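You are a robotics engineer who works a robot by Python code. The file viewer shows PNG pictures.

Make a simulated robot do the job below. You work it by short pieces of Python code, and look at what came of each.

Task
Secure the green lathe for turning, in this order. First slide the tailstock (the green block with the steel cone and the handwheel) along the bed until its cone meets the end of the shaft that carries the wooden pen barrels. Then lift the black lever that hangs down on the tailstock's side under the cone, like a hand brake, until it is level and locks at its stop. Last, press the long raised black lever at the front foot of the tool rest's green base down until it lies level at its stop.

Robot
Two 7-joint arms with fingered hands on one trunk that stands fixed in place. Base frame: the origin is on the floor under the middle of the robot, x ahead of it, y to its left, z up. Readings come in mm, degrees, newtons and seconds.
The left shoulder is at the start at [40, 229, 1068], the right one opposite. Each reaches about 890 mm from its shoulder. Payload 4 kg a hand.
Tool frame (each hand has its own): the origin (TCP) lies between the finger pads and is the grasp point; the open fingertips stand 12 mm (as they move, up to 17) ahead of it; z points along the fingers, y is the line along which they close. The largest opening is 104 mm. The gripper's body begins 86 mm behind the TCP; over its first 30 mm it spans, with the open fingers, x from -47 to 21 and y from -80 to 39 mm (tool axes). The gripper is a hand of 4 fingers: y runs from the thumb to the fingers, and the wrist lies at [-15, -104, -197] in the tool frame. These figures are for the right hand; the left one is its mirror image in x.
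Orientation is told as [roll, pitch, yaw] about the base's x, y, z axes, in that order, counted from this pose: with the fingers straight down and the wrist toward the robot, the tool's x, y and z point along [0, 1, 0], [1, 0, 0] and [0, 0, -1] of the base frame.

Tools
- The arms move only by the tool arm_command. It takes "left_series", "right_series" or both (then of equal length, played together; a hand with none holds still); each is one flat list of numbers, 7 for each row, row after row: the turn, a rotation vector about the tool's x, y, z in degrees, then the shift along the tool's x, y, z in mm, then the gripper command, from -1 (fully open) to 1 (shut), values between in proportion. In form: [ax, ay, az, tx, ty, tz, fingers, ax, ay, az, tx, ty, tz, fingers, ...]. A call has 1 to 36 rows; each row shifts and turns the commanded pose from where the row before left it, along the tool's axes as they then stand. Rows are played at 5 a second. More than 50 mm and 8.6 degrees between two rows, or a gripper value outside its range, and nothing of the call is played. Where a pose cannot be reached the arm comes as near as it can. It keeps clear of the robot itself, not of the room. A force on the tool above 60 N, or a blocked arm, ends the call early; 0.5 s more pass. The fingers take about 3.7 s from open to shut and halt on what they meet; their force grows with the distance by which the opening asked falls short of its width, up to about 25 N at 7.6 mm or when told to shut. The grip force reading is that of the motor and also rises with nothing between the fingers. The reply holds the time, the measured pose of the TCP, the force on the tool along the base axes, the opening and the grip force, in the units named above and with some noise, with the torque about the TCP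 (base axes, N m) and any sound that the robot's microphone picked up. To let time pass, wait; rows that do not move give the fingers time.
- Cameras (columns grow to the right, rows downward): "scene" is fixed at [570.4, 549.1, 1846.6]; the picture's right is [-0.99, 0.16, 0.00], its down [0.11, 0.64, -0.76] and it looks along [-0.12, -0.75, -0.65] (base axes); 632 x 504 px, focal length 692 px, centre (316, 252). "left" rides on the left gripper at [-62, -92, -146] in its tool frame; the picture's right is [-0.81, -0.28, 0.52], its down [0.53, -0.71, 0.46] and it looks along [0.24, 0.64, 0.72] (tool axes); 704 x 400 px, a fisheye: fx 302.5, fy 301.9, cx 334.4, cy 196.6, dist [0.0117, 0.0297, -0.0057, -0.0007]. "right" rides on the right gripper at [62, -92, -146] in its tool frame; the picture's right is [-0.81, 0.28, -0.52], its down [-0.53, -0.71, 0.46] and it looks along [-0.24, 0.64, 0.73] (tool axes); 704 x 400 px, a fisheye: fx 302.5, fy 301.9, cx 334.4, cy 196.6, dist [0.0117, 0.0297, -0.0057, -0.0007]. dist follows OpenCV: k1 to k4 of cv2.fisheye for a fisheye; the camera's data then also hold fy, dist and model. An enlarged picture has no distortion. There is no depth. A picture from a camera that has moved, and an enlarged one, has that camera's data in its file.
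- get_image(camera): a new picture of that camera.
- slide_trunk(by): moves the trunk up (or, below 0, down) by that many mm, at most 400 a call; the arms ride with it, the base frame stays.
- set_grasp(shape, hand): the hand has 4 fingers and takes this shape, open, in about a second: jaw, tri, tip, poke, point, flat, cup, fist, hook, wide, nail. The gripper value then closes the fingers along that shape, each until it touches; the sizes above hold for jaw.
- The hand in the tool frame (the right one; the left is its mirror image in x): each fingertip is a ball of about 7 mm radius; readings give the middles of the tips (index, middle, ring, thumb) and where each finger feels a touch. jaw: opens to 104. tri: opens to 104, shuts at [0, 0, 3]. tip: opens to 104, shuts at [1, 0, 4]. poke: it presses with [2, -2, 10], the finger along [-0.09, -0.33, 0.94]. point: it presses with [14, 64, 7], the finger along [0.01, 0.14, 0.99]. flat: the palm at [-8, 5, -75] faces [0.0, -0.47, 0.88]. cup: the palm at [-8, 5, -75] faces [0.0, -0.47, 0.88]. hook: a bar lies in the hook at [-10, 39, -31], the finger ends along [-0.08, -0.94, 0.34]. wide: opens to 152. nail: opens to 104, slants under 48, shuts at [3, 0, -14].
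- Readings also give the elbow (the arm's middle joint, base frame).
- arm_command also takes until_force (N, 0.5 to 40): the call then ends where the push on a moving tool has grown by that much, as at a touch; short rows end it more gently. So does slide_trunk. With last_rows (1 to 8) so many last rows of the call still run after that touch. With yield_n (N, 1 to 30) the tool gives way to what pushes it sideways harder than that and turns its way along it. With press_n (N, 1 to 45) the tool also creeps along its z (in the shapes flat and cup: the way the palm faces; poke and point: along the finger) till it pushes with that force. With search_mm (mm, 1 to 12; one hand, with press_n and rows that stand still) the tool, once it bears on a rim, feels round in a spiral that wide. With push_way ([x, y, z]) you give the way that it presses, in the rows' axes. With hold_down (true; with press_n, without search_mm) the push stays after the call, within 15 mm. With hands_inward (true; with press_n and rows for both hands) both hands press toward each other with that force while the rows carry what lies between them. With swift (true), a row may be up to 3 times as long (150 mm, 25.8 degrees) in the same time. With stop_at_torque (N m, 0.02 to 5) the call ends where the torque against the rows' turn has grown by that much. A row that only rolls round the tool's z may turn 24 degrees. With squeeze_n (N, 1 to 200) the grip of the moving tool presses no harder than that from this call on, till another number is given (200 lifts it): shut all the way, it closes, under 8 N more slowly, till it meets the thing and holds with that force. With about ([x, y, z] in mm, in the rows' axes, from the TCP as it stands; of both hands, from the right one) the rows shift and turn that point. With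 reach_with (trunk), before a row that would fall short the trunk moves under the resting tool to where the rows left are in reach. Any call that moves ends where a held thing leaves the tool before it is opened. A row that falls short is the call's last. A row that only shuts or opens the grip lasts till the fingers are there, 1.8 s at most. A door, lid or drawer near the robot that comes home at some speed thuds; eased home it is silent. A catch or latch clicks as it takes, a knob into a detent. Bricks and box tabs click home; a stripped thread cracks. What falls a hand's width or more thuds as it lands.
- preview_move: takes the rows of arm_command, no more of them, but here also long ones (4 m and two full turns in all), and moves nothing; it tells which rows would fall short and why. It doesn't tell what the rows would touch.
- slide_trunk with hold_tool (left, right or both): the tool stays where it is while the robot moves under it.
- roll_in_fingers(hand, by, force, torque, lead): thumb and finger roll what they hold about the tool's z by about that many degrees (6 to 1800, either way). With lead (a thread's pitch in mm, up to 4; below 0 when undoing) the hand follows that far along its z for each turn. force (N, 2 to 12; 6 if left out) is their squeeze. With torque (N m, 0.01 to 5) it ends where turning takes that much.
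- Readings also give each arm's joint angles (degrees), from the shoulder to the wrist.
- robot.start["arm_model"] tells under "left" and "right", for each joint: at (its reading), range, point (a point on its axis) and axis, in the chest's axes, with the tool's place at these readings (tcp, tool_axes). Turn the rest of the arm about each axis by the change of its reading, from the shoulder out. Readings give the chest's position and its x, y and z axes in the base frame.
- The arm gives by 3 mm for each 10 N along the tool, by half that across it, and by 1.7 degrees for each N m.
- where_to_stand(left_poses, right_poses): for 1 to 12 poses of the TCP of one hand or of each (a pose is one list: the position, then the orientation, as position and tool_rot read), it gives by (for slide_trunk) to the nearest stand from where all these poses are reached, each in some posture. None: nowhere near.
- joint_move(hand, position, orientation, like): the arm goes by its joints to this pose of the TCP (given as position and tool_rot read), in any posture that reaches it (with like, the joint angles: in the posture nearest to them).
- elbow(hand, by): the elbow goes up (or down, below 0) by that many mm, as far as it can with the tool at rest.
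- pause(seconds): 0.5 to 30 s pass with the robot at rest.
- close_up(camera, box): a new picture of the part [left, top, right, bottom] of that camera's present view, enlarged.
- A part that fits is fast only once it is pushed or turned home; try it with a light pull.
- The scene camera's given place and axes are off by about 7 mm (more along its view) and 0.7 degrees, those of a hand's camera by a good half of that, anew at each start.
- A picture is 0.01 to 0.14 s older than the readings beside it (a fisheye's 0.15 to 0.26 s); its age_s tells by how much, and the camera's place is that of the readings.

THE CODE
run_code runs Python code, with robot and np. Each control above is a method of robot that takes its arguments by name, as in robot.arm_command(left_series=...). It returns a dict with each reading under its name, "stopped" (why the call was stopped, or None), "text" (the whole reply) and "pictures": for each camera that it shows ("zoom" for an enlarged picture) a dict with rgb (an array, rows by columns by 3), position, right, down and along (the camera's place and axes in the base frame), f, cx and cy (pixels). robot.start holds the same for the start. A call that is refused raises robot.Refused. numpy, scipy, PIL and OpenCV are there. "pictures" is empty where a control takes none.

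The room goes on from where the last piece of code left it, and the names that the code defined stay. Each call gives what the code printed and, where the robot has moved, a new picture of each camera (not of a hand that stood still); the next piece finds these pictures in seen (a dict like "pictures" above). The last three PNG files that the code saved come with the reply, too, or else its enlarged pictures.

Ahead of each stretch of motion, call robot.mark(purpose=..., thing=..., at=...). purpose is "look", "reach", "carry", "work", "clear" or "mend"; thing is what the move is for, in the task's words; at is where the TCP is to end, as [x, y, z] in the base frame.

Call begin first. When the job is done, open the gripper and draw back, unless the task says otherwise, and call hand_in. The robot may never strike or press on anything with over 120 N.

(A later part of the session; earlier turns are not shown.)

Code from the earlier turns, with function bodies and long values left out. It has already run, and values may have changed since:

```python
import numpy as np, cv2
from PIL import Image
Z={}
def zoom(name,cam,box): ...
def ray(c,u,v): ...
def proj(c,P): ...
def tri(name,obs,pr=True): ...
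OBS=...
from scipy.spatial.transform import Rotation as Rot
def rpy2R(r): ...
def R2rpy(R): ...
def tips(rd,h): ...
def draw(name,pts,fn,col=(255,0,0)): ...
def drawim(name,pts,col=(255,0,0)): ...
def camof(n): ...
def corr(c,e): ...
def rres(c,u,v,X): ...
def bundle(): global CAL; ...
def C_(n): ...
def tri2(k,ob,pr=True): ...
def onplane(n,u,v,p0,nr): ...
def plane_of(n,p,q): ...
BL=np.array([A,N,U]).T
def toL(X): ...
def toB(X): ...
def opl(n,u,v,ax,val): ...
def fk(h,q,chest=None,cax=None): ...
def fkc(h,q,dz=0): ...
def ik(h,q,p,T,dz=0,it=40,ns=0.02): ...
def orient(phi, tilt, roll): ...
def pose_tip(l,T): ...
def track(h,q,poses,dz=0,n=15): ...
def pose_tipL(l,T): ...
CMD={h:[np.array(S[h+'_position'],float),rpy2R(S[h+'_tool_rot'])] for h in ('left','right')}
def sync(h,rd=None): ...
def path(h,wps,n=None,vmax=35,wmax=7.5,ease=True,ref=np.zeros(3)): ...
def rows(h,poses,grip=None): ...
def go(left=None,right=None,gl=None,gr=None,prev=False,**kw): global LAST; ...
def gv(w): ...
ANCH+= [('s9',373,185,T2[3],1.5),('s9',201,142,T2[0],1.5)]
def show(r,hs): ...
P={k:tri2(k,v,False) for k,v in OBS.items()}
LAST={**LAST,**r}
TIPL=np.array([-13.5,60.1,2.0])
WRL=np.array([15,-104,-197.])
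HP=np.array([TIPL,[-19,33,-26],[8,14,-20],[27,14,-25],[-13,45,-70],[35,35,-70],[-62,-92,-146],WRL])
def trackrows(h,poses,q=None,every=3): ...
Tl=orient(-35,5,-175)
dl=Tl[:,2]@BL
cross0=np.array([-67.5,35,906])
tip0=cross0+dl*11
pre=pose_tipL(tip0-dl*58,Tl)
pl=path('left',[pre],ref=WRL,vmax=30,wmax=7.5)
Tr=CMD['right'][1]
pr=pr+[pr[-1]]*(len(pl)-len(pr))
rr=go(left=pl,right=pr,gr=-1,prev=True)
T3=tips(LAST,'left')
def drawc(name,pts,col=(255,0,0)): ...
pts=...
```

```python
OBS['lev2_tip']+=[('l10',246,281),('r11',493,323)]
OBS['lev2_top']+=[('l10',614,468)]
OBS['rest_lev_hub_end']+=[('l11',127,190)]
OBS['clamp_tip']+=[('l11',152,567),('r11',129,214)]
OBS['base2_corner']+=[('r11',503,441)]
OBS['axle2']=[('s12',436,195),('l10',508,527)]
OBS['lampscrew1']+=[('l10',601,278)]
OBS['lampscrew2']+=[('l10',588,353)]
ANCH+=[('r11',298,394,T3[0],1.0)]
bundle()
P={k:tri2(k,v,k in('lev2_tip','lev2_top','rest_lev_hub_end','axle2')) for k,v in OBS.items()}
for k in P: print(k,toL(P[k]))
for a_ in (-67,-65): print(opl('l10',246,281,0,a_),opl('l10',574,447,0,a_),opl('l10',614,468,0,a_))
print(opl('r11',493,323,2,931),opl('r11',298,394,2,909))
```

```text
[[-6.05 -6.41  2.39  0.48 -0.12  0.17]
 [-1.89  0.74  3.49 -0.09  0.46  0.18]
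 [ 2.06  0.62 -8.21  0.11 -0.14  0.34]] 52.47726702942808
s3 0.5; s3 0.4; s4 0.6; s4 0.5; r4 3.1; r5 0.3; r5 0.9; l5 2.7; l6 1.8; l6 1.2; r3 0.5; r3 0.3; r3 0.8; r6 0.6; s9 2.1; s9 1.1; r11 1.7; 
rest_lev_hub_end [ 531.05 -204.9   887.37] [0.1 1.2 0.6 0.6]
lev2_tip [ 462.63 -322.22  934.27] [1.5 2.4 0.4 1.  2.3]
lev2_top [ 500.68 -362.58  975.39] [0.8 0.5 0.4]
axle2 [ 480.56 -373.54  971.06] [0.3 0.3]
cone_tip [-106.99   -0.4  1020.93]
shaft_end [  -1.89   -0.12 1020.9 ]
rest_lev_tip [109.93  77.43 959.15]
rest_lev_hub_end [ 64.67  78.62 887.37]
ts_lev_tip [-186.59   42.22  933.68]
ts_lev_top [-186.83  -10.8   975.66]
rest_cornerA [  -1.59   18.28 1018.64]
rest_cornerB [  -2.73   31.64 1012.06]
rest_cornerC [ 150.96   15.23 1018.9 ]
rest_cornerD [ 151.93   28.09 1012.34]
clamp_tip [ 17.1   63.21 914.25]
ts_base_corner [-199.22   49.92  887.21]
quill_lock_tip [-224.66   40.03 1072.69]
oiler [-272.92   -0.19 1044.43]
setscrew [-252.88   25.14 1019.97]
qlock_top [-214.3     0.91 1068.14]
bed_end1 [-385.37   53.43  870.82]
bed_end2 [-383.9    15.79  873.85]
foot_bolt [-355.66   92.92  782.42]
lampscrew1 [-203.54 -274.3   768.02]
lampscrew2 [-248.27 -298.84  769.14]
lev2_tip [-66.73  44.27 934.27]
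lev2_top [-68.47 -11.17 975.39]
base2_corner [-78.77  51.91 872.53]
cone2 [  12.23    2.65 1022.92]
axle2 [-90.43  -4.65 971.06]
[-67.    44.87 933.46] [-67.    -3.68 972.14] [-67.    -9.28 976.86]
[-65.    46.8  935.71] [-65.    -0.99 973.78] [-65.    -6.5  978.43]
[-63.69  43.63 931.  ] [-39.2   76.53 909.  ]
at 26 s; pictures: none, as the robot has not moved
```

```python
TIPL=np.array([-13.2,59.2,2.6])
def cross_at(th):
    t=np.radians(th);ins=np.interp(th,[0,37.4],[5.5,2.5])
    return np.array([-66.5,-4.5+61.7*np.cos(t)-7.5*np.sin(t)-ins,971.5-61.7*np.sin(t)-7.5*np.cos(t)-7])
def lift_pose(c): return pose_tipL(np.array(c)+dl*11,Tl)
c0=cross_at(37.4);print(c0,cross_at(0))
pp=path('left',[lift_pose(c0+[0,0,-14]-dl*16),lift_pose(c0+[0,-1,-8])],n=6,ref=TIPL)
r=go(left=pp);print(toL(tips(r,'left')[0]))
if not r['stopped'] and np.linalg.norm(r['left_contact_force'])<3:
    robot.mark(purpose='work',thing='black lever on the tailstock',at=lift_pose(cross_at(0))[0].tolist())
    pp=[lift_pose(c0+[0,-.5,-4])]+[lift_pose(cross_at(t)) for t in np.linspace(37.4,14,7)]
    r=go(left=pp,until_force=15);print(toL(tips(r,'left')[0]))
zoom('l12','left',[290,110,460,280])
zoom('r12','right',[115,170,215,270])
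```

```text
[-66.5   37.46 921.07] [-66.5  51.7 957. ]
clock 29.5 stopped None
left L [-89.95  36.43 969.5 ] cmdL [-89.19  35.98 969.94] F(a,n,z) [ 1.34  0.49 -0.1 ]
clock: 29.5
left_position: [451.8, -344.2, 969.5]
left_tool_rot: [-44.2, 82.7, 55.8]
left_contact_force: [0.6, 1.3, -0.1]
left_wrist_torque: [0.02, 0.01, 0.02]
left_width: 95.8
left_finger_force: 0.1
left_shape: point
left_fingertips: [[-14.0, 61.7, 0.1], [8.6, -7.6, -58.2], [25.4, -10.1, -63.2], [-17.4, 32.1, -27.8]]
left_touch: [-, -, -, [-14.2, 38.5, -20.6]]
left_joint angles: [95.8, -7.8, -91.0, 86.8, -105.2, 44.0, 20.9]
left_elbow: [376.7, 152.1, 1100.3]
left joints allow a turn about the tool's z of: [60.0, -200.0]
chest position: [13.9, 0.4, 1068.2]
[-70.92  29.74 909.53]
clock 31.9 stopped None
left L [-88.37  46.33 999.  ] cmdL [-89.19  48.69 999.17] F(a,n,z) [ 1.35  1.77 -2.9 ]
clock: 31.9
left_position: [445.9, -336.1, 999.0]
left_tool_rot: [-42.6, 82.9, 57.4]
left_contact_force: [-0.3, 2.2, -2.9]
left_wrist_torque: [0.06, 0.07, 0.04]
left_width: 95.8
left_finger_force: 0.1
left_shape: point
left_fingertips: [[-13.2, 62.3, -1.6], [8.6, -7.6, -58.2], [25.4, -10.1, -63.2], [-17.1, 30.2, -27.2]]
left_touch: [[-13.3, 56.6, -10.3], -, -, -]
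left_joint angles: [98.3, -6.3, -88.6, 89.4, -103.0, 46.3, 21.7]
left_elbow: [373.5, 161.2, 1116.4]
left joints allow a turn about the tool's z of: [70.0, -200.0]
chest position: [14.0, 0.3, 1068.2]
[-69.21  41.67 938.43]
l12 {'position': [472.0, -191.0, 1110.1], 'right': [0.8691, -0.3991, 0.292], 'down': [-0.4897, -0.6118, 0.6213], 'along': [-0.0693, -0.683, -0.7272], 'f': 1149.4, 'cx': 179.6, 'cy': 358.8, 'age_s': 0.234, 'rgb': None} (704, 704, 3)
r12 {'position': [330.9, -309.3, 1316.2], 'right': [-0.2808, -0.8055, 0.5218], 'down': [-0.8907, 0.0163, -0.4543], 'along': [0.3574, -0.5924, -0.722], 'f': 1487.9, 'cx': 1323.5, 'cy': 208.9, 'age_s': 0.196, 'rgb': None} (704, 704, 3)
at 33 s; pictures: scene, left, 064_zoom.png, 065_zoom.png
```

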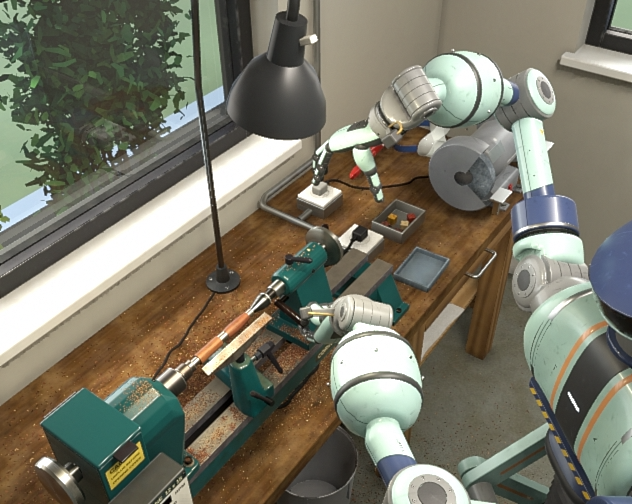

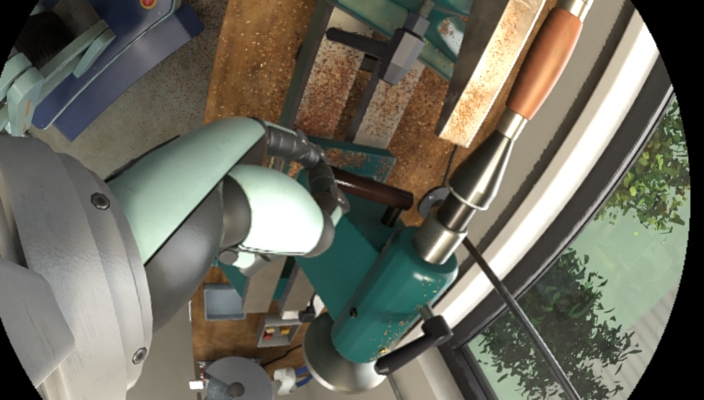

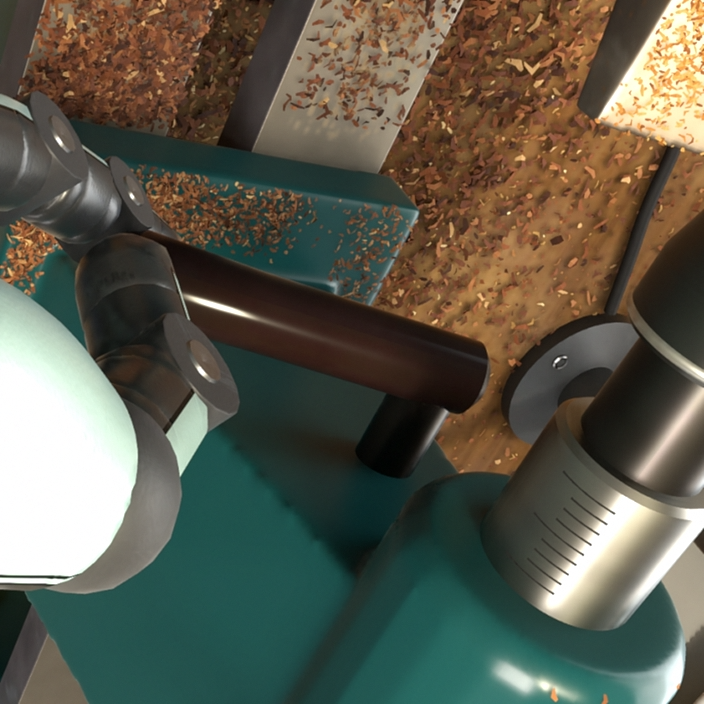

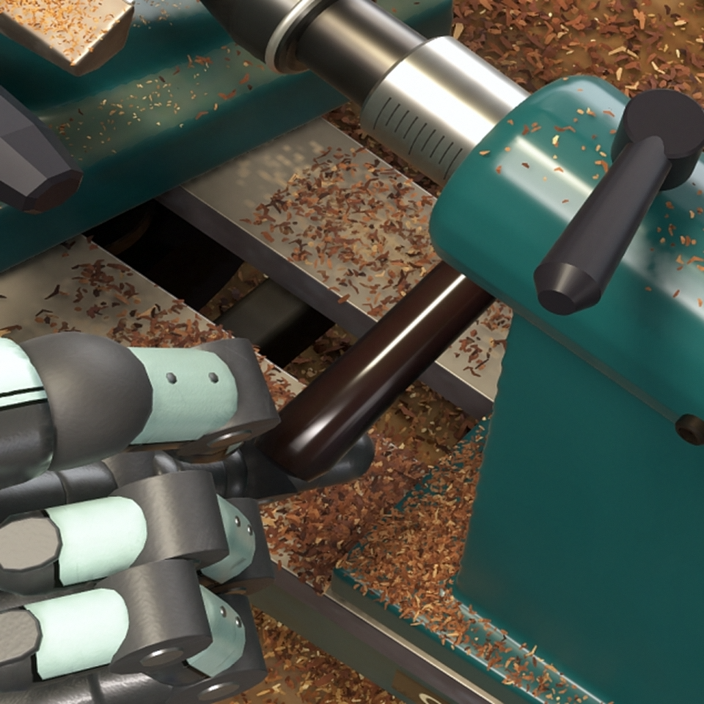

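```python
pp=[lift_pose(cross_at(t)) for t in (10.5,7,3.5,0)]+[lift_pose(cross_at(0)+[0,0,s]) for s in (3,6,9,12)]
r=go(left=pp,until_force=12);print(toL(tips(r,'left')[0]))
zoom('l13','left',[290,90,460,260])
zoom('r13','right',[115,170,215,270])
zoom('s16','scene',[235,260,319,344])
def lev_overlay(name,angs=(0,),a_=-66.7):
    im=np.ascontiguousarray(Z[name]['rgb']).copy()
    for th in angs:
        t=np.radians(th);pv=np.array([a_,-4.5,971.5]);tp=pv+61.7*np.array([0,np.cos(t),-np.sin(t)])
        q=proj(C_(name),[toB(pv),toB(tp)]).round().astype(int)
        cv2.line(im,tuple(map(int,q[0])),tuple(map(int,q[1])),(0,255,0) if th==0 else (255,255,0),1)
    return im
for nme,f in (('l13','a.png'),('r13','b.png'),('s16','c.png')): Image.fromarray(lev_overlay(nme,(0,10))).save(f)
```

```text
clock 37.5 stopped None
left L [ -91.48   50.58 1025.7 ] cmdL [ -89.19   51.22 1025.87] F(a,n,z) [ 0.    0.28 -0.3 ]
clock: 37.5
left_position: [440.7, -335.3, 1025.7]
left_tool_rot: [-44.1, 82.9, 55.8]
left_contact_force: [-0.2, 0.2, -0.3]
left_wrist_torque: [-0.01, -0.02, 0.02]
left_width: 95.8
left_finger_force: 0.1
left_shape: point
left_fingertips: [[-13.8, 62.5, 0.0], [8.6, -7.6, -58.2], [25.4, -10.1, -63.2], [-17.1, 30.2, -27.2]]
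left_joint angles: [100.6, -6.1, -86.3, 89.4, -100.4, 48.3, 20.9]
left_elbow: [376.1, 161.5, 1131.8]
left joints allow a turn about the tool's z of: [70.0, -210.0]
chest position: [13.9, 0.2, 1068.2]
heard: click
[-72.68  44.04 964.87]
l13 {'position': [469.2, -190.0, 1137.4], 'right': [0.8669, -0.4003, 0.2968], 'down': [-0.4936, -0.6085, 0.6214], 'along': [-0.0682, -0.6852, -0.7251], 'f': 1143.5, 'cx': 177.9, 'cy': 445.9, 'age_s': 0.228, 'rgb': None} (704, 704, 3)
r13 {'position': [330.7, -309.6, 1316.1], 'right': [-0.2809, -0.8056, 0.5216], 'down': [-0.8907, 0.0164, -0.4544], 'along': [0.3575, -0.5922, -0.7221], 'f': 1487.9, 'cx': 1323.5, 'cy': 208.9, 'age_s': 0.2, 'rgb': None} (704, 704, 3)
s16 {'position': [570.4, 549.1, 1846.6], 'right': [-0.9865, 0.1635, 0.0], 'down': [0.1061, 0.6399, -0.7611], 'along': [-0.1245, -0.7508, -0.6486], 'f': 4154.2, 'cx': 550.0, 'cy': -48.0, 'age_s': 0.111, 'rgb': None} (504, 632, 3)
at 40 s; pictures: scene, left, a.png, b.png, c.png
```

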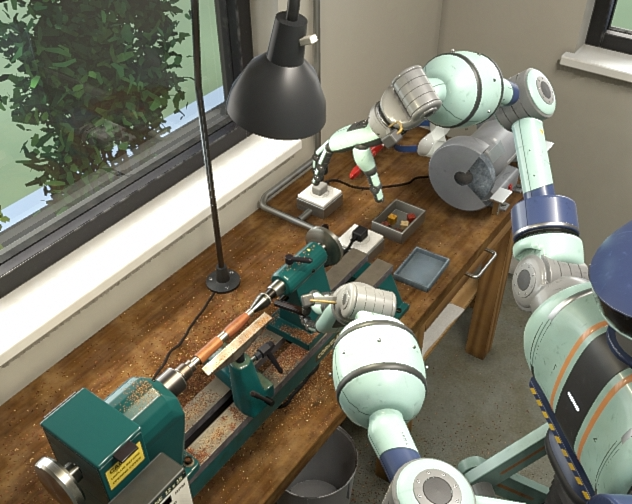

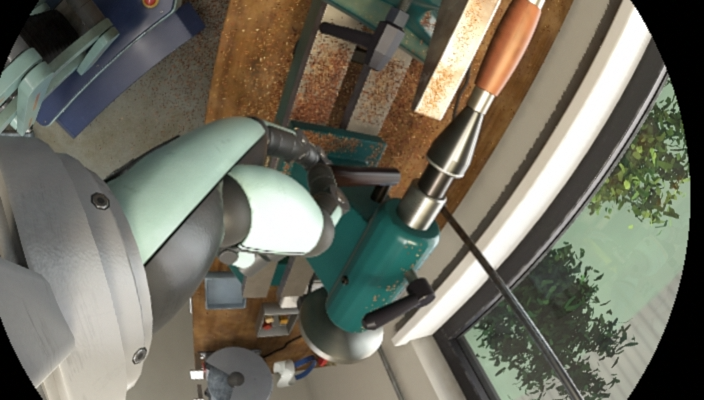

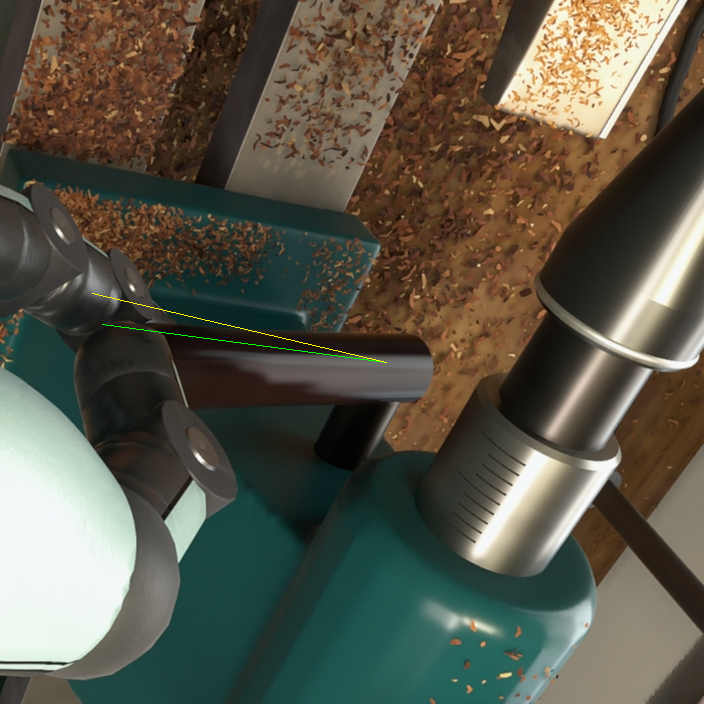

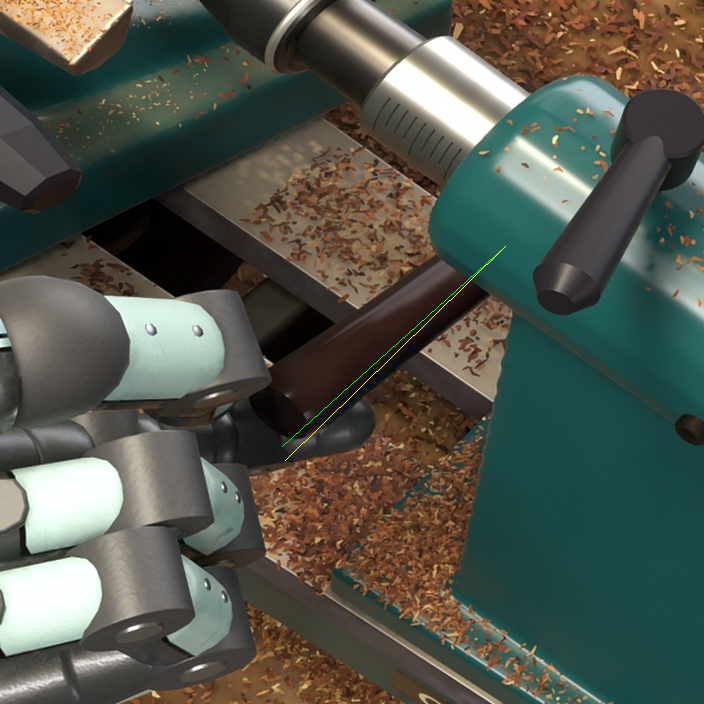

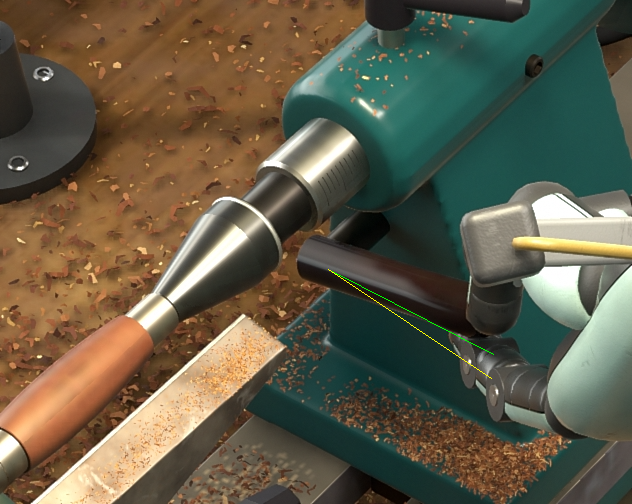

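```python
print(opl('r13',280,412,0,-65),opl('s16',465,305,0,-66.7),opl('s16',320,262,0,-66.7),opl('l13',190,367,0,-66.7),opl('l13',400,368,0,-66.7))
pp=[lift_pose(cross_at(0)+[1,-1,s]) for s in (15,17.5,20,22,24,26,28)]
r=go(left=pp,until_force=7);print(toL(tips(r,'left')[0]))
zoom('r14','right',[115,170,215,270])
zoom('s17','scene',[235,260,319,344])
for nme,f in (('r14','b.png'),('s17','c.png')): Image.fromarray(lev_overlay(nme,(0,-15))).save(f)
```

```text
[-65.    56.   985.59] [-66.7   47.23 985.96] [-66.7   -7.41 972.85] [-66.7   43.48 982.09] [-66.7   -7.13 972.99]
clock 43.2 stopped stopped in row 6 (left hand): the force on the tool changed by as much as was asked; the commanded pose now lies on the row's line, as far along as the tool got
left L [ -88.08   49.72 1032.9 ] cmdL [ -88.08   49.72 1032.9 ] F(a,n,z) [-1.27  0.29 -7.5 ]
clock: 43.2
left_position: [443.7, -333.5, 1032.9]
left_tool_rot: [-39.1, 83.3, 60.8]
left_contact_force: [-1.1, -0.7, -7.5]
left_wrist_torque: [-0.07, 0.19, 0.06]
left_width: 0.1
left_finger_force: 0.1
left_shape: point
left_fingertips: [[-14.3, 66.8, -0.9], [8.6, -7.6, -58.2], [25.4, -10.1, -63.2], [-17.1, 30.2, -27.2]]
left_touch: [[-13.7, 59.4, -9.1], -, -, -]
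left_joint angles: [100.7, -6.0, -85.4, 88.7, -98.9, 48.8, 19.9]
left_elbow: [372.8, 161.2, 1134.0]
left joints allow a turn about the tool's z of: [70.0, -210.0]
chest position: [14.1, -0.1, 1068.2]
stopped in row 6 (left hand): the force on the tool changed by as much as was asked; the commanded pose now lies on the row's line, as far along as the tool got
[-68.44  44.3  967.69]
r14 {'position': [330.6, -311.8, 1314.7], 'right': [-0.2794, -0.8067, 0.5208], 'down': [-0.891, 0.0157, -0.4537], 'along': [0.3579, -0.5907, -0.7231], 'f': 1487.9, 'cx': 1323.5, 'cy': 208.9, 'age_s': 0.198, 'rgb': None} (704, 704, 3)
s17 {'position': [570.4, 549.1, 1846.6], 'right': [-0.9865, 0.1635, 0.0], 'down': [0.1061, 0.6399, -0.7611], 'along': [-0.1245, -0.7508, -0.6486], 'f': 4154.2, 'cx': 550.0, 'cy': -48.0, 'age_s': 0.109, 'rgb': None} (504, 632, 3)
at 45 s; pictures: scene, left, b.png, c.png
```

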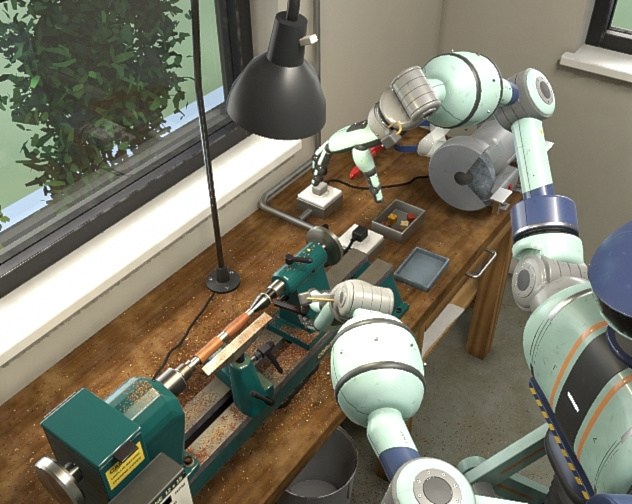

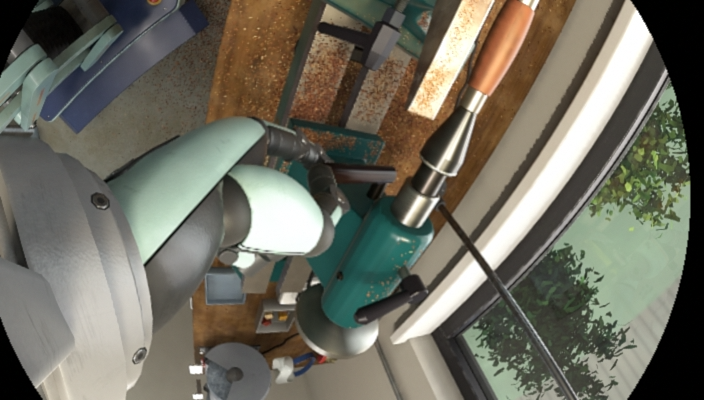

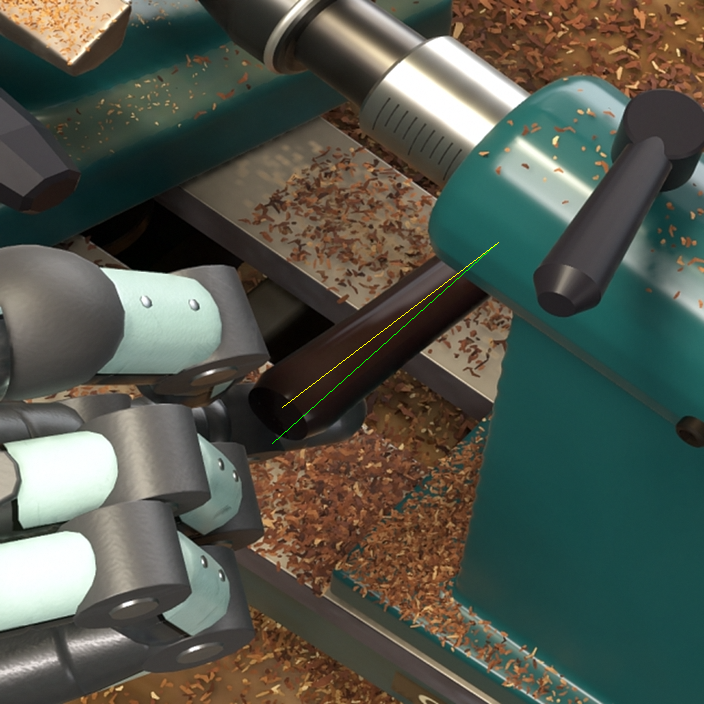

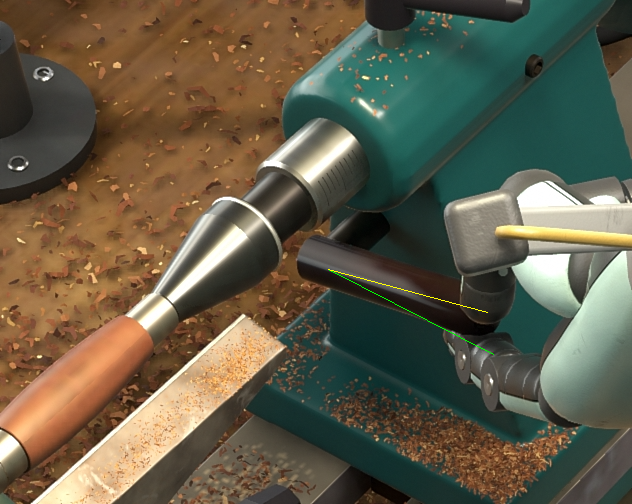

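```python
TIPL=np.array([-13.6,61,1.0])
Tp=orient(-12,12,-166);dp=Tp[:,2]@BL
PV=np.array([65,75,887.3])
def pcross(th,r=70,off=12.5):
    t=np.radians(th);return PV+np.array([r*np.cos(t)-off*np.sin(t),2*np.cos(t),r*np.sin(t)+off*np.cos(t)])
def press_pose(c): return pose_tipL(np.array(c)+dp*12,Tp)
now=toL(CMD['left'][0]+CMD['left'][1]@TIPL);print(now)
w=[pose_tipL(now+[0,0,-11]-dl*14,Tl),pose_tipL(now+[0,0,-13]-dl*50,orient(-32,6,-174)),pose_tipL([35,88,968],orient(-20,10,-169)),press_pose(pcross(58,70,26))]
pl=path('left',w,ref=TIPL,vmax=22)
q=trackrows('left',pl,every=1)
arc=[press_pose(pcross(t)) for t in np.linspace(58,-15,8)]
trackrows('left',arc,q)
rr=go(left=pl+arc,prev=True)
```

```text
[-70.75  42.98 973.23]
0 [ 100.   -5.  -86.   90. -100.   48.   21.] 0.0 elb [ 390.  167. 1127.] wr [ 387. -149. 1149.] tipL [-68.  46. 969.] camL [  37.  134. 1138.]
1 [ 100.   -4.  -87.   93. -102.   48.   22.] 0.0 elb [ 392.  178. 1126.] wr [ 383. -139. 1143.] tipL [-62.  55. 963.] camL [  42.  144. 1132.]
2 [ 101.   -1.  -87.   97. -104.   49.   27.] 0.0 elb [ 393.  192. 1132.] wr [ 374. -125. 1144.] tipL [-52.  71. 964.] camL [  48.  162. 1134.]
3 [ 102.    1.  -87.  101. -105.   50.   30.] 0.0 elb [ 393.  204. 1137.] wr [ 366. -111. 1146.] tipL [-42.  84. 965.] camL [  54.  178. 1137.]
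4 [ 103.    2.  -88.  103. -107.   52.   33.] 0.0 elb [ 392.  212. 1144.] wr [ 361. -104. 1149.] tipL [-27.  92. 965.] camL [  60.  188. 1140.]
5 [ 104.    3.  -88.  104. -107.   54.   35.] 0.0 elb [ 391.  219. 1150.] wr [ 363.  -97. 1152.] tipL [ -8.  95. 967.] camL [  70.  194. 1144.]
6 [ 105.    4.  -89.  103. -108.   56.   36.] 0.0 elb [ 390.  224. 1154.] wr [ 370.  -93. 1155.] tipL [ 13.  93. 967.] camL [  82.  195. 1147.]
7 [ 106.    4.  -90.  102. -108.   57.   36.] 0.0 elb [ 389.  225. 1158.] wr [ 377.  -92. 1157.] tipL [ 31.  89. 968.] camL [  91.  193. 1150.]
8 [ 106.    4.  -91.  100. -108.   58.   37.] 0.0 elb [ 388.  222. 1161.] wr [ 384.  -95. 1157.] tipL [ 47.  83. 967.] camL [  97.  188. 1151.]
9 [ 107.    3.  -92.   98. -109.   59.   38.] 0.0 elb [ 388.  217. 1161.] wr [ 393. -100. 1154.] tipL [ 62.  75. 963.] camL [ 104.  181. 1149.]
10 [ 107.    2.  -92.   96. -109.   60.   38.] 0.0 elb [ 388.  212. 1161.] wr [ 401. -104. 1151.] tipL [ 73.  68. 960.] camL [ 109.  174. 1146.]
11 [ 107.    2.  -93.   95. -110.   60.   38.] 0.0 elb [ 387.  209. 1160.] wr [ 405. -107. 1149.] tipL [ 78.  65. 958.] camL [ 110.  171. 1145.]
0 [ 106.    3.  -93.   95. -110.   59.   37.] 0.0 elb [ 389.  217. 1155.] wr [ 413.  -99. 1142.] tipL [ 89.  65. 951.] camL [ 122.  171. 1138.]
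3 [ 103.    6.  -95.   95. -112.   57.   35.] 0.0 elb [ 393.  237. 1139.] wr [ 434.  -77. 1119.] tipL [119.  65. 927.] camL [ 152.  171. 1115.]
6 [ 100.    8.  -98.   96. -116.   54.   35.] 0.0 elb [ 397.  245. 1118.] wr [ 444.  -67. 1083.] tipL [133.  66. 892.] camL [ 166.  172. 1079.]
7 [  99.    7.  -98.   96. -118.   54.   36.] 0.0 elb [ 398.  244. 1110.] wr [ 444.  -67. 1070.] tipL [133.  65. 879.] camL [ 166.  171. 1066.]
every row is in reach
left fingertips at the last pose, as now bent (base frame): [[591.0, -165.0, 881.0], [534.0, -150.0, 953.0], [517.0, -154.0, 953.0], [576.0, -151.0, 918.0]]
at 47 s; pictures: scene
```

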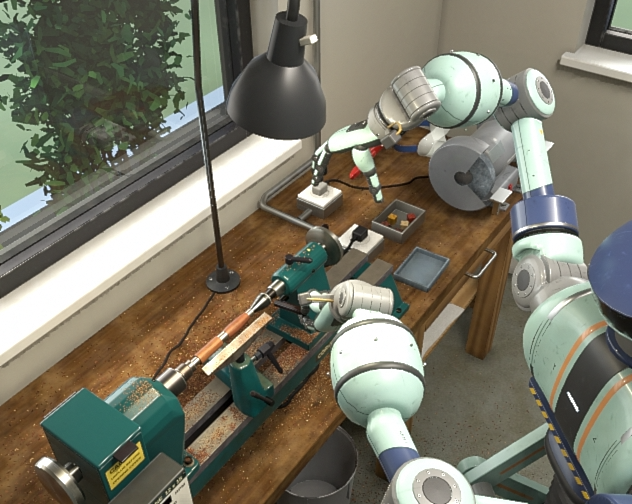

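```python
robot.mark(purpose='reach',thing="long raised black lever at the tool rest's base",at=pl[-1][0].tolist())
r=go(left=pl);T4=tips(r,'left');print(toL(T4))
zoom('l14','left',[270,70,420,220])
zoom('r15','right',[35,135,105,225])
zoom('s18','scene',[215,300,335,420])
pts=[P['rest_lev_tip'],P['rest_lev_hub_end'],T4[0],toB(PV)]
Image.fromarray(drawc('l14',pts)).save('a.png');Image.fromarray(drawc('r15',pts)).save('b.png');Image.fromarray(drawc('s18',pts)).save('c.png')
```

```text
clock 50.8 stopped None
left L [  47.98   59.67 1014.3 ] cmdL [  48.05   59.98 1012.83] F(a,n,z) [ 0.21 -0.64  1.3 ]
clock: 50.8
left_position: [532.7, -230.1, 1014.3]
left_tool_rot: [-50.2, 71.7, 71.5]
left_contact_force: [0.6, -0.3, 1.3]
left_wrist_torque: [0.02, -0.01, 0.01]
left_width: 96.0
left_finger_force: 0.1
left_shape: point
left_fingertips: [[-13.5, 61.9, -1.3], [8.6, -7.6, -58.2], [25.4, -10.1, -63.2], [-17.1, 30.2, -27.2]]
left_joint angles: [106.4, 1.8, -92.2, 94.7, -110.1, 60.4, 37.7]
left_elbow: [374.4, 211.2, 1164.8]
left joints allow a turn about the tool's z of: [100.0, -230.0]
chest position: [15.2, -1.1, 1068.0]
[[  78.32   66.19  959.05]
 [  49.58  116.52 1031.14]
 [  34.13  125.15 1030.46]
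 [  78.03   85.69  995.22]]
l14 {'position': [495.6, -108.3, 1148.5], 'right': [0.9297, -0.1089, 0.3518], 'down': [-0.2722, -0.8467, 0.4571], 'along': [0.2481, -0.5208, -0.8169], 'f': 1309.9, 'cx': 300.1, 'cy': 598.9, 'age_s': 0.219, 'rgb': None} (704, 704, 3)
r15 {'position': [331.5, -311.7, 1316.0], 'right': [-0.2808, -0.8056, 0.5216], 'down': [-0.8914, 0.0176, -0.4528], 'along': [0.3556, -0.5921, -0.7231], 'f': 1334.2, 'cx': 1941.4, 'cy': 461.0, 'age_s': 0.184, 'rgb': None} (704, 704, 3)
s18 {'position': [570.4, 549.1, 1846.6], 'right': [-0.9865, 0.1635, 0.0], 'down': [0.1061, 0.6399, -0.7611], 'along': [-0.1245, -0.7508, -0.6486], 'f': 2907.9, 'cx': 488.2, 'cy': -201.6, 'age_s': 0.109, 'rgb': None} (504, 632, 3)
at 53 s; pictures: scene, left, a.png, b.png, c.png
```

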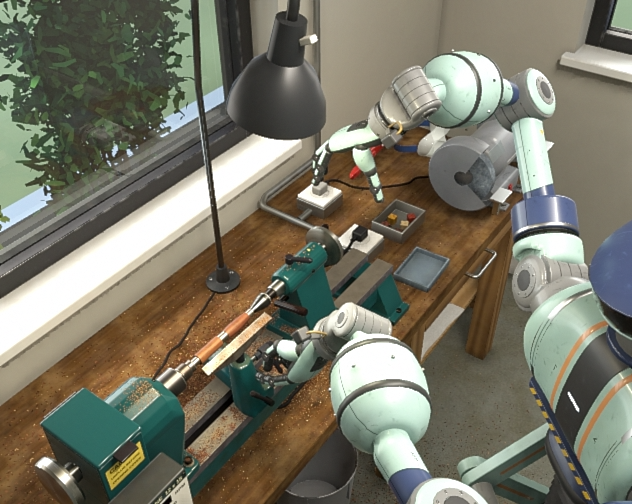

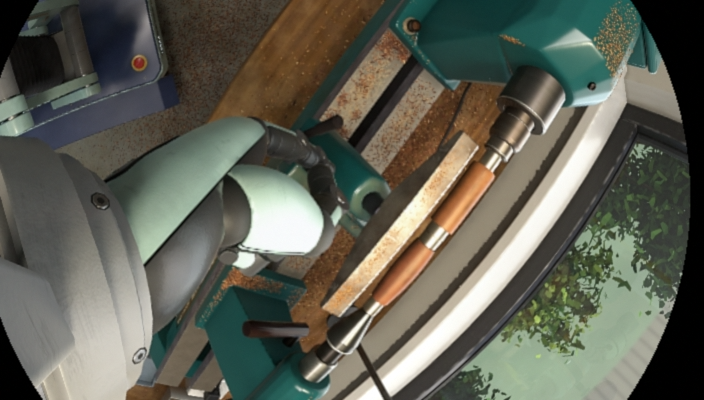

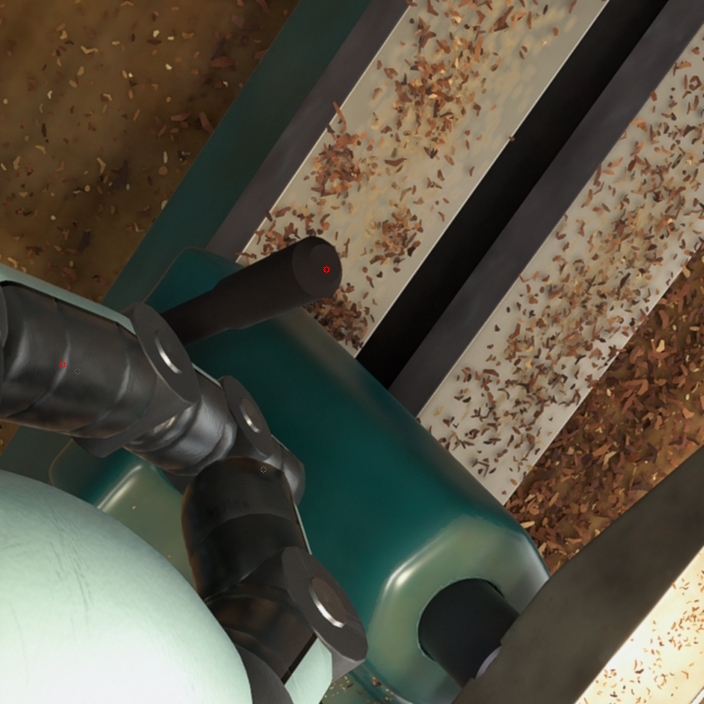

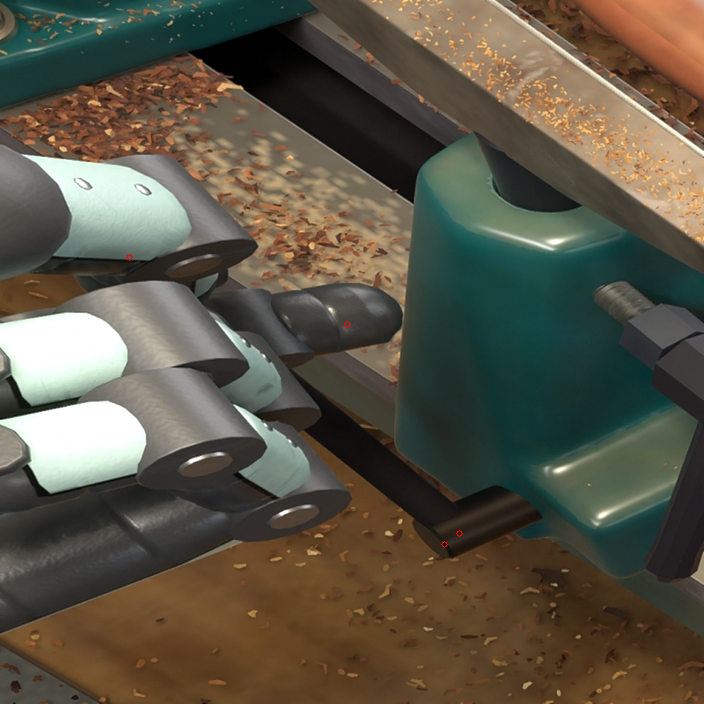

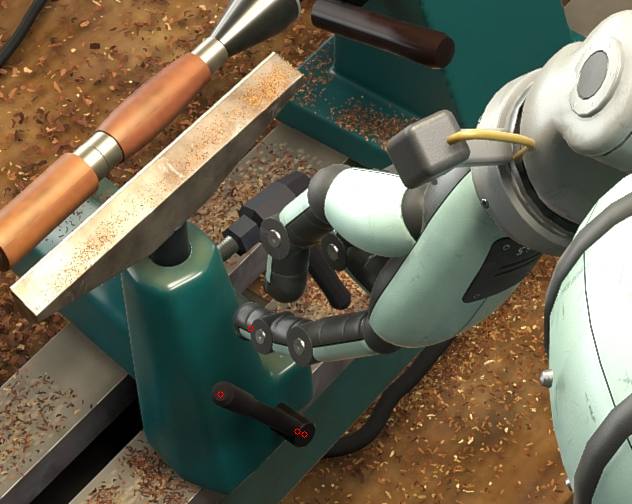

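```python
robot.mark(purpose='work',thing="long raised black lever at the tool rest's base",at=press_pose(pcross(0))[0].tolist())
pp=[press_pose(pcross(58,71,21)),press_pose(pcross(58,72,16.5))]+[press_pose(pcross(t,72)) for t in np.linspace(58,2,15)]+[press_pose(pcross(t,72)) for t in (-0.5,-3,-5)]
r=go(left=pp,until_force=13);T4=tips(r,'left');print(toL(T4))
zoom('l15','left',[250,70,400,220])
zoom('s19','scene',[205,335,305,435])
def lev2_overlay(name,angs=(0,)):
    im=np.ascontiguousarray(Z[name]['rgb']).copy()
    for th in angs:
        t=np.radians(th);tp=PV+np.array([85*np.cos(t),4*np.cos(t),85*np.sin(t)])
        q=proj(C_(name),[toB(PV),toB(tp)]).round().astype(int)
        cv2.line(im,tuple(map(int,q[0])),tuple(map(int,q[1])),(0,255,0) if th==0 else (255,255,0),1)
    return im
for nme,f in (('l15','b.png'),('s19','c.png')): Image.fromarray(lev2_overlay(nme,(0,10))).save(f)
```

```text
clock 58.1 stopped None
left L [107.8   60.41 954.2 ] cmdL [105.82  60.91 945.87] F(a,n,z) [-0.84  3.25 10.1 ]
clock: 58.1
left_position: [574.4, -187.2, 954.2]
left_tool_rot: [-50.8, 71.1, 71.2]
left_contact_force: [-2.9, 1.7, 10.1]
left_wrist_torque: [0.46, 0.03, 0.16]
left_width: 96.0
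left_finger_force: 0.1
left_shape: point
left_fingertips: [[-12.6, 54.6, 1.8], [8.6, -7.6, -58.2], [25.4, -10.1, -63.2], [-17.1, 30.2, -27.2]]
left_touch: [[-12.7, 61.9, -11.1], -, -, -]
left_joint angles: [100.5, 7.7, -97.4, 95.3, -115.6, 54.5, 34.8]
left_elbow: [380.6, 245.8, 1128.5]
left joints allow a turn about the tool's z of: [90.0, -210.0]
chest position: [12.8, 0.7, 1066.6]
heard: click
[[135.13  63.38 905.34]
 [108.95 117.25 971.15]
 [ 93.47 125.8  970.32]
 [137.93  86.61 935.49]]
l15 {'position': [535.3, -67.5, 1087.9], 'right': [0.9269, -0.109, 0.3591], 'down': [-0.2737, -0.851, 0.4481], 'along': [0.2568, -0.5136, -0.8187], 'f': 1310.9, 'cx': 397.6, 'cy': 598.7, 'age_s': 0.237, 'rgb': None} (704, 704, 3)
s19 {'position': [570.4, 549.1, 1846.6], 'right': [-0.9865, 0.1635, 0.0], 'down': [0.1061, 0.6399, -0.7611], 'along': [-0.1245, -0.7508, -0.6486], 'f': 3489.5, 'cx': 623.4, 'cy': -418.3, 'age_s': 0.088, 'rgb': None} (504, 632, 3)
at 60 s; pictures: scene, left, b.png, c.png
```

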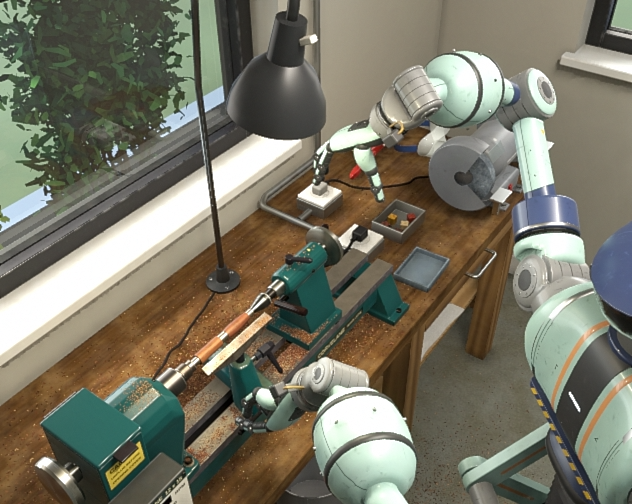

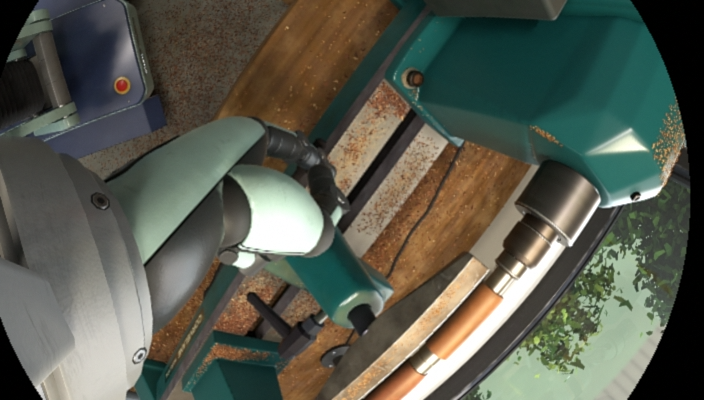

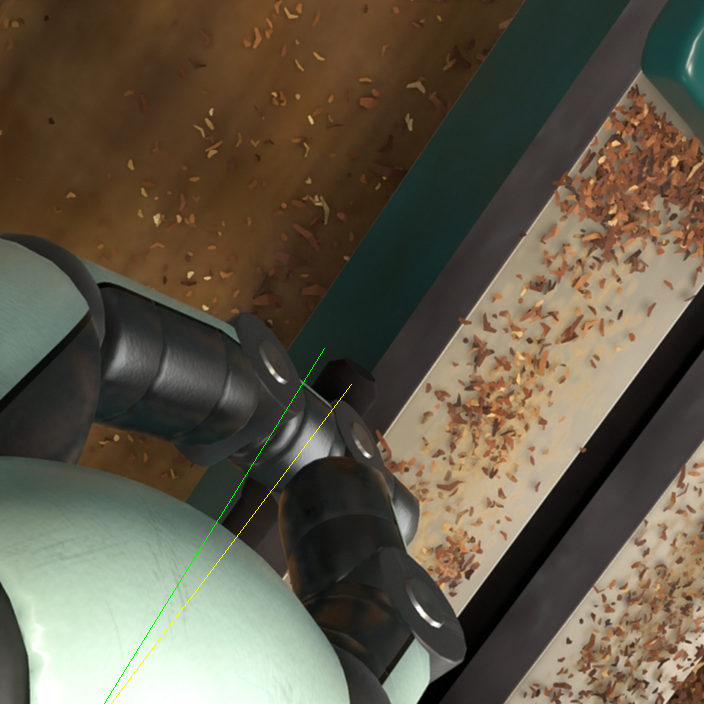

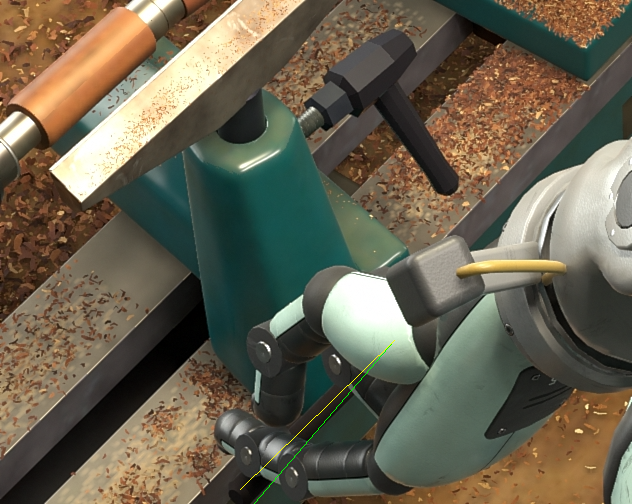

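```python
zoom('s20','scene',[205,380,289,464])
pp=[press_pose(pcross(-5,72)+[0,0,-s]) for s in (2,4,6,8)]
r=go(left=pp,until_force=7);T4=tips(r,'left');print(toL(T4))
zoom('s21','scene',[205,380,289,464])
a=Z['s20']['rgb'][200:380,220:420];b=Z['s21']['rgb'][200:380,220:420]
im=np.hstack([a,b]);im=(255*(im/255.)**0.6).astype(np.uint8)
Image.fromarray(im).resize((1200,540),Image.LANCZOS).save('a.png')
```

```text
s20 {'position': [570.4, 549.1, 1846.6], 'right': [-0.9865, 0.1635, 0.0], 'down': [0.1061, 0.6399, -0.7611], 'along': [-0.1245, -0.7508, -0.6486], 'f': 4154.2, 'cx': 730.0, 'cy': -768.0, 'age_s': 0.07, 'rgb': None} (504, 632, 3)
clock 63.5 stopped stopped in row 4 (left hand): the force on the tool changed by as much as was asked; the commanded pose now lies on the row's line, as far along as the tool got
left L [102.21  55.4  961.4 ] cmdL [102.21  55.4  961.4 ] F(a,n,z) [-2.7  -6.78 10.4 ]
clock: 63.5
left_position: [574.0, -194.7, 961.4]
left_tool_rot: [-54.4, 71.3, 67.2]
left_contact_force: [2.9, -6.7, 10.4]
left_wrist_torque: [0.05, -0.28, -0.16]
left_width: 0.2
left_finger_force: 0.0
left_shape: point
left_fingertips: [[-14.7, 67.3, -1.3], [8.6, -7.6, -58.2], [25.4, -10.1, -63.2], [-17.1, 30.2, -27.2]]
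left_touch: [[-11.7, 69.6, -14.2], -, -, -]
left_joint angles: [100.7, 7.3, -96.9, 95.0, -116.2, 54.1, 34.4]
left_elbow: [381.6, 243.3, 1128.1]
left joints allow a turn about the tool's z of: [90.0, -210.0]
chest position: [14.0, -1.4, 1066.6]
stopped in row 4 (left hand): the force on the tool changed by as much as was asked; the commanded pose now lies on the row's line, as far along as the tool got
[[136.18  61.1  901.73]
 [103.86 112.55 977.22]
 [ 88.47 121.24 976.14]
 [132.7   80.91 942.33]]
s21 {'position': [570.4, 549.1, 1846.6], 'right': [-0.9865, 0.1635, 0.0], 'down': [0.1061, 0.6399, -0.7611], 'along': [-0.1245, -0.7508, -0.6486], 'f': 4154.2, 'cx': 730.0, 'cy': -768.0, 'age_s': 0.11, 'rgb': None} (504, 632, 3)
at 64 s; pictures: scene, left, a.png
```

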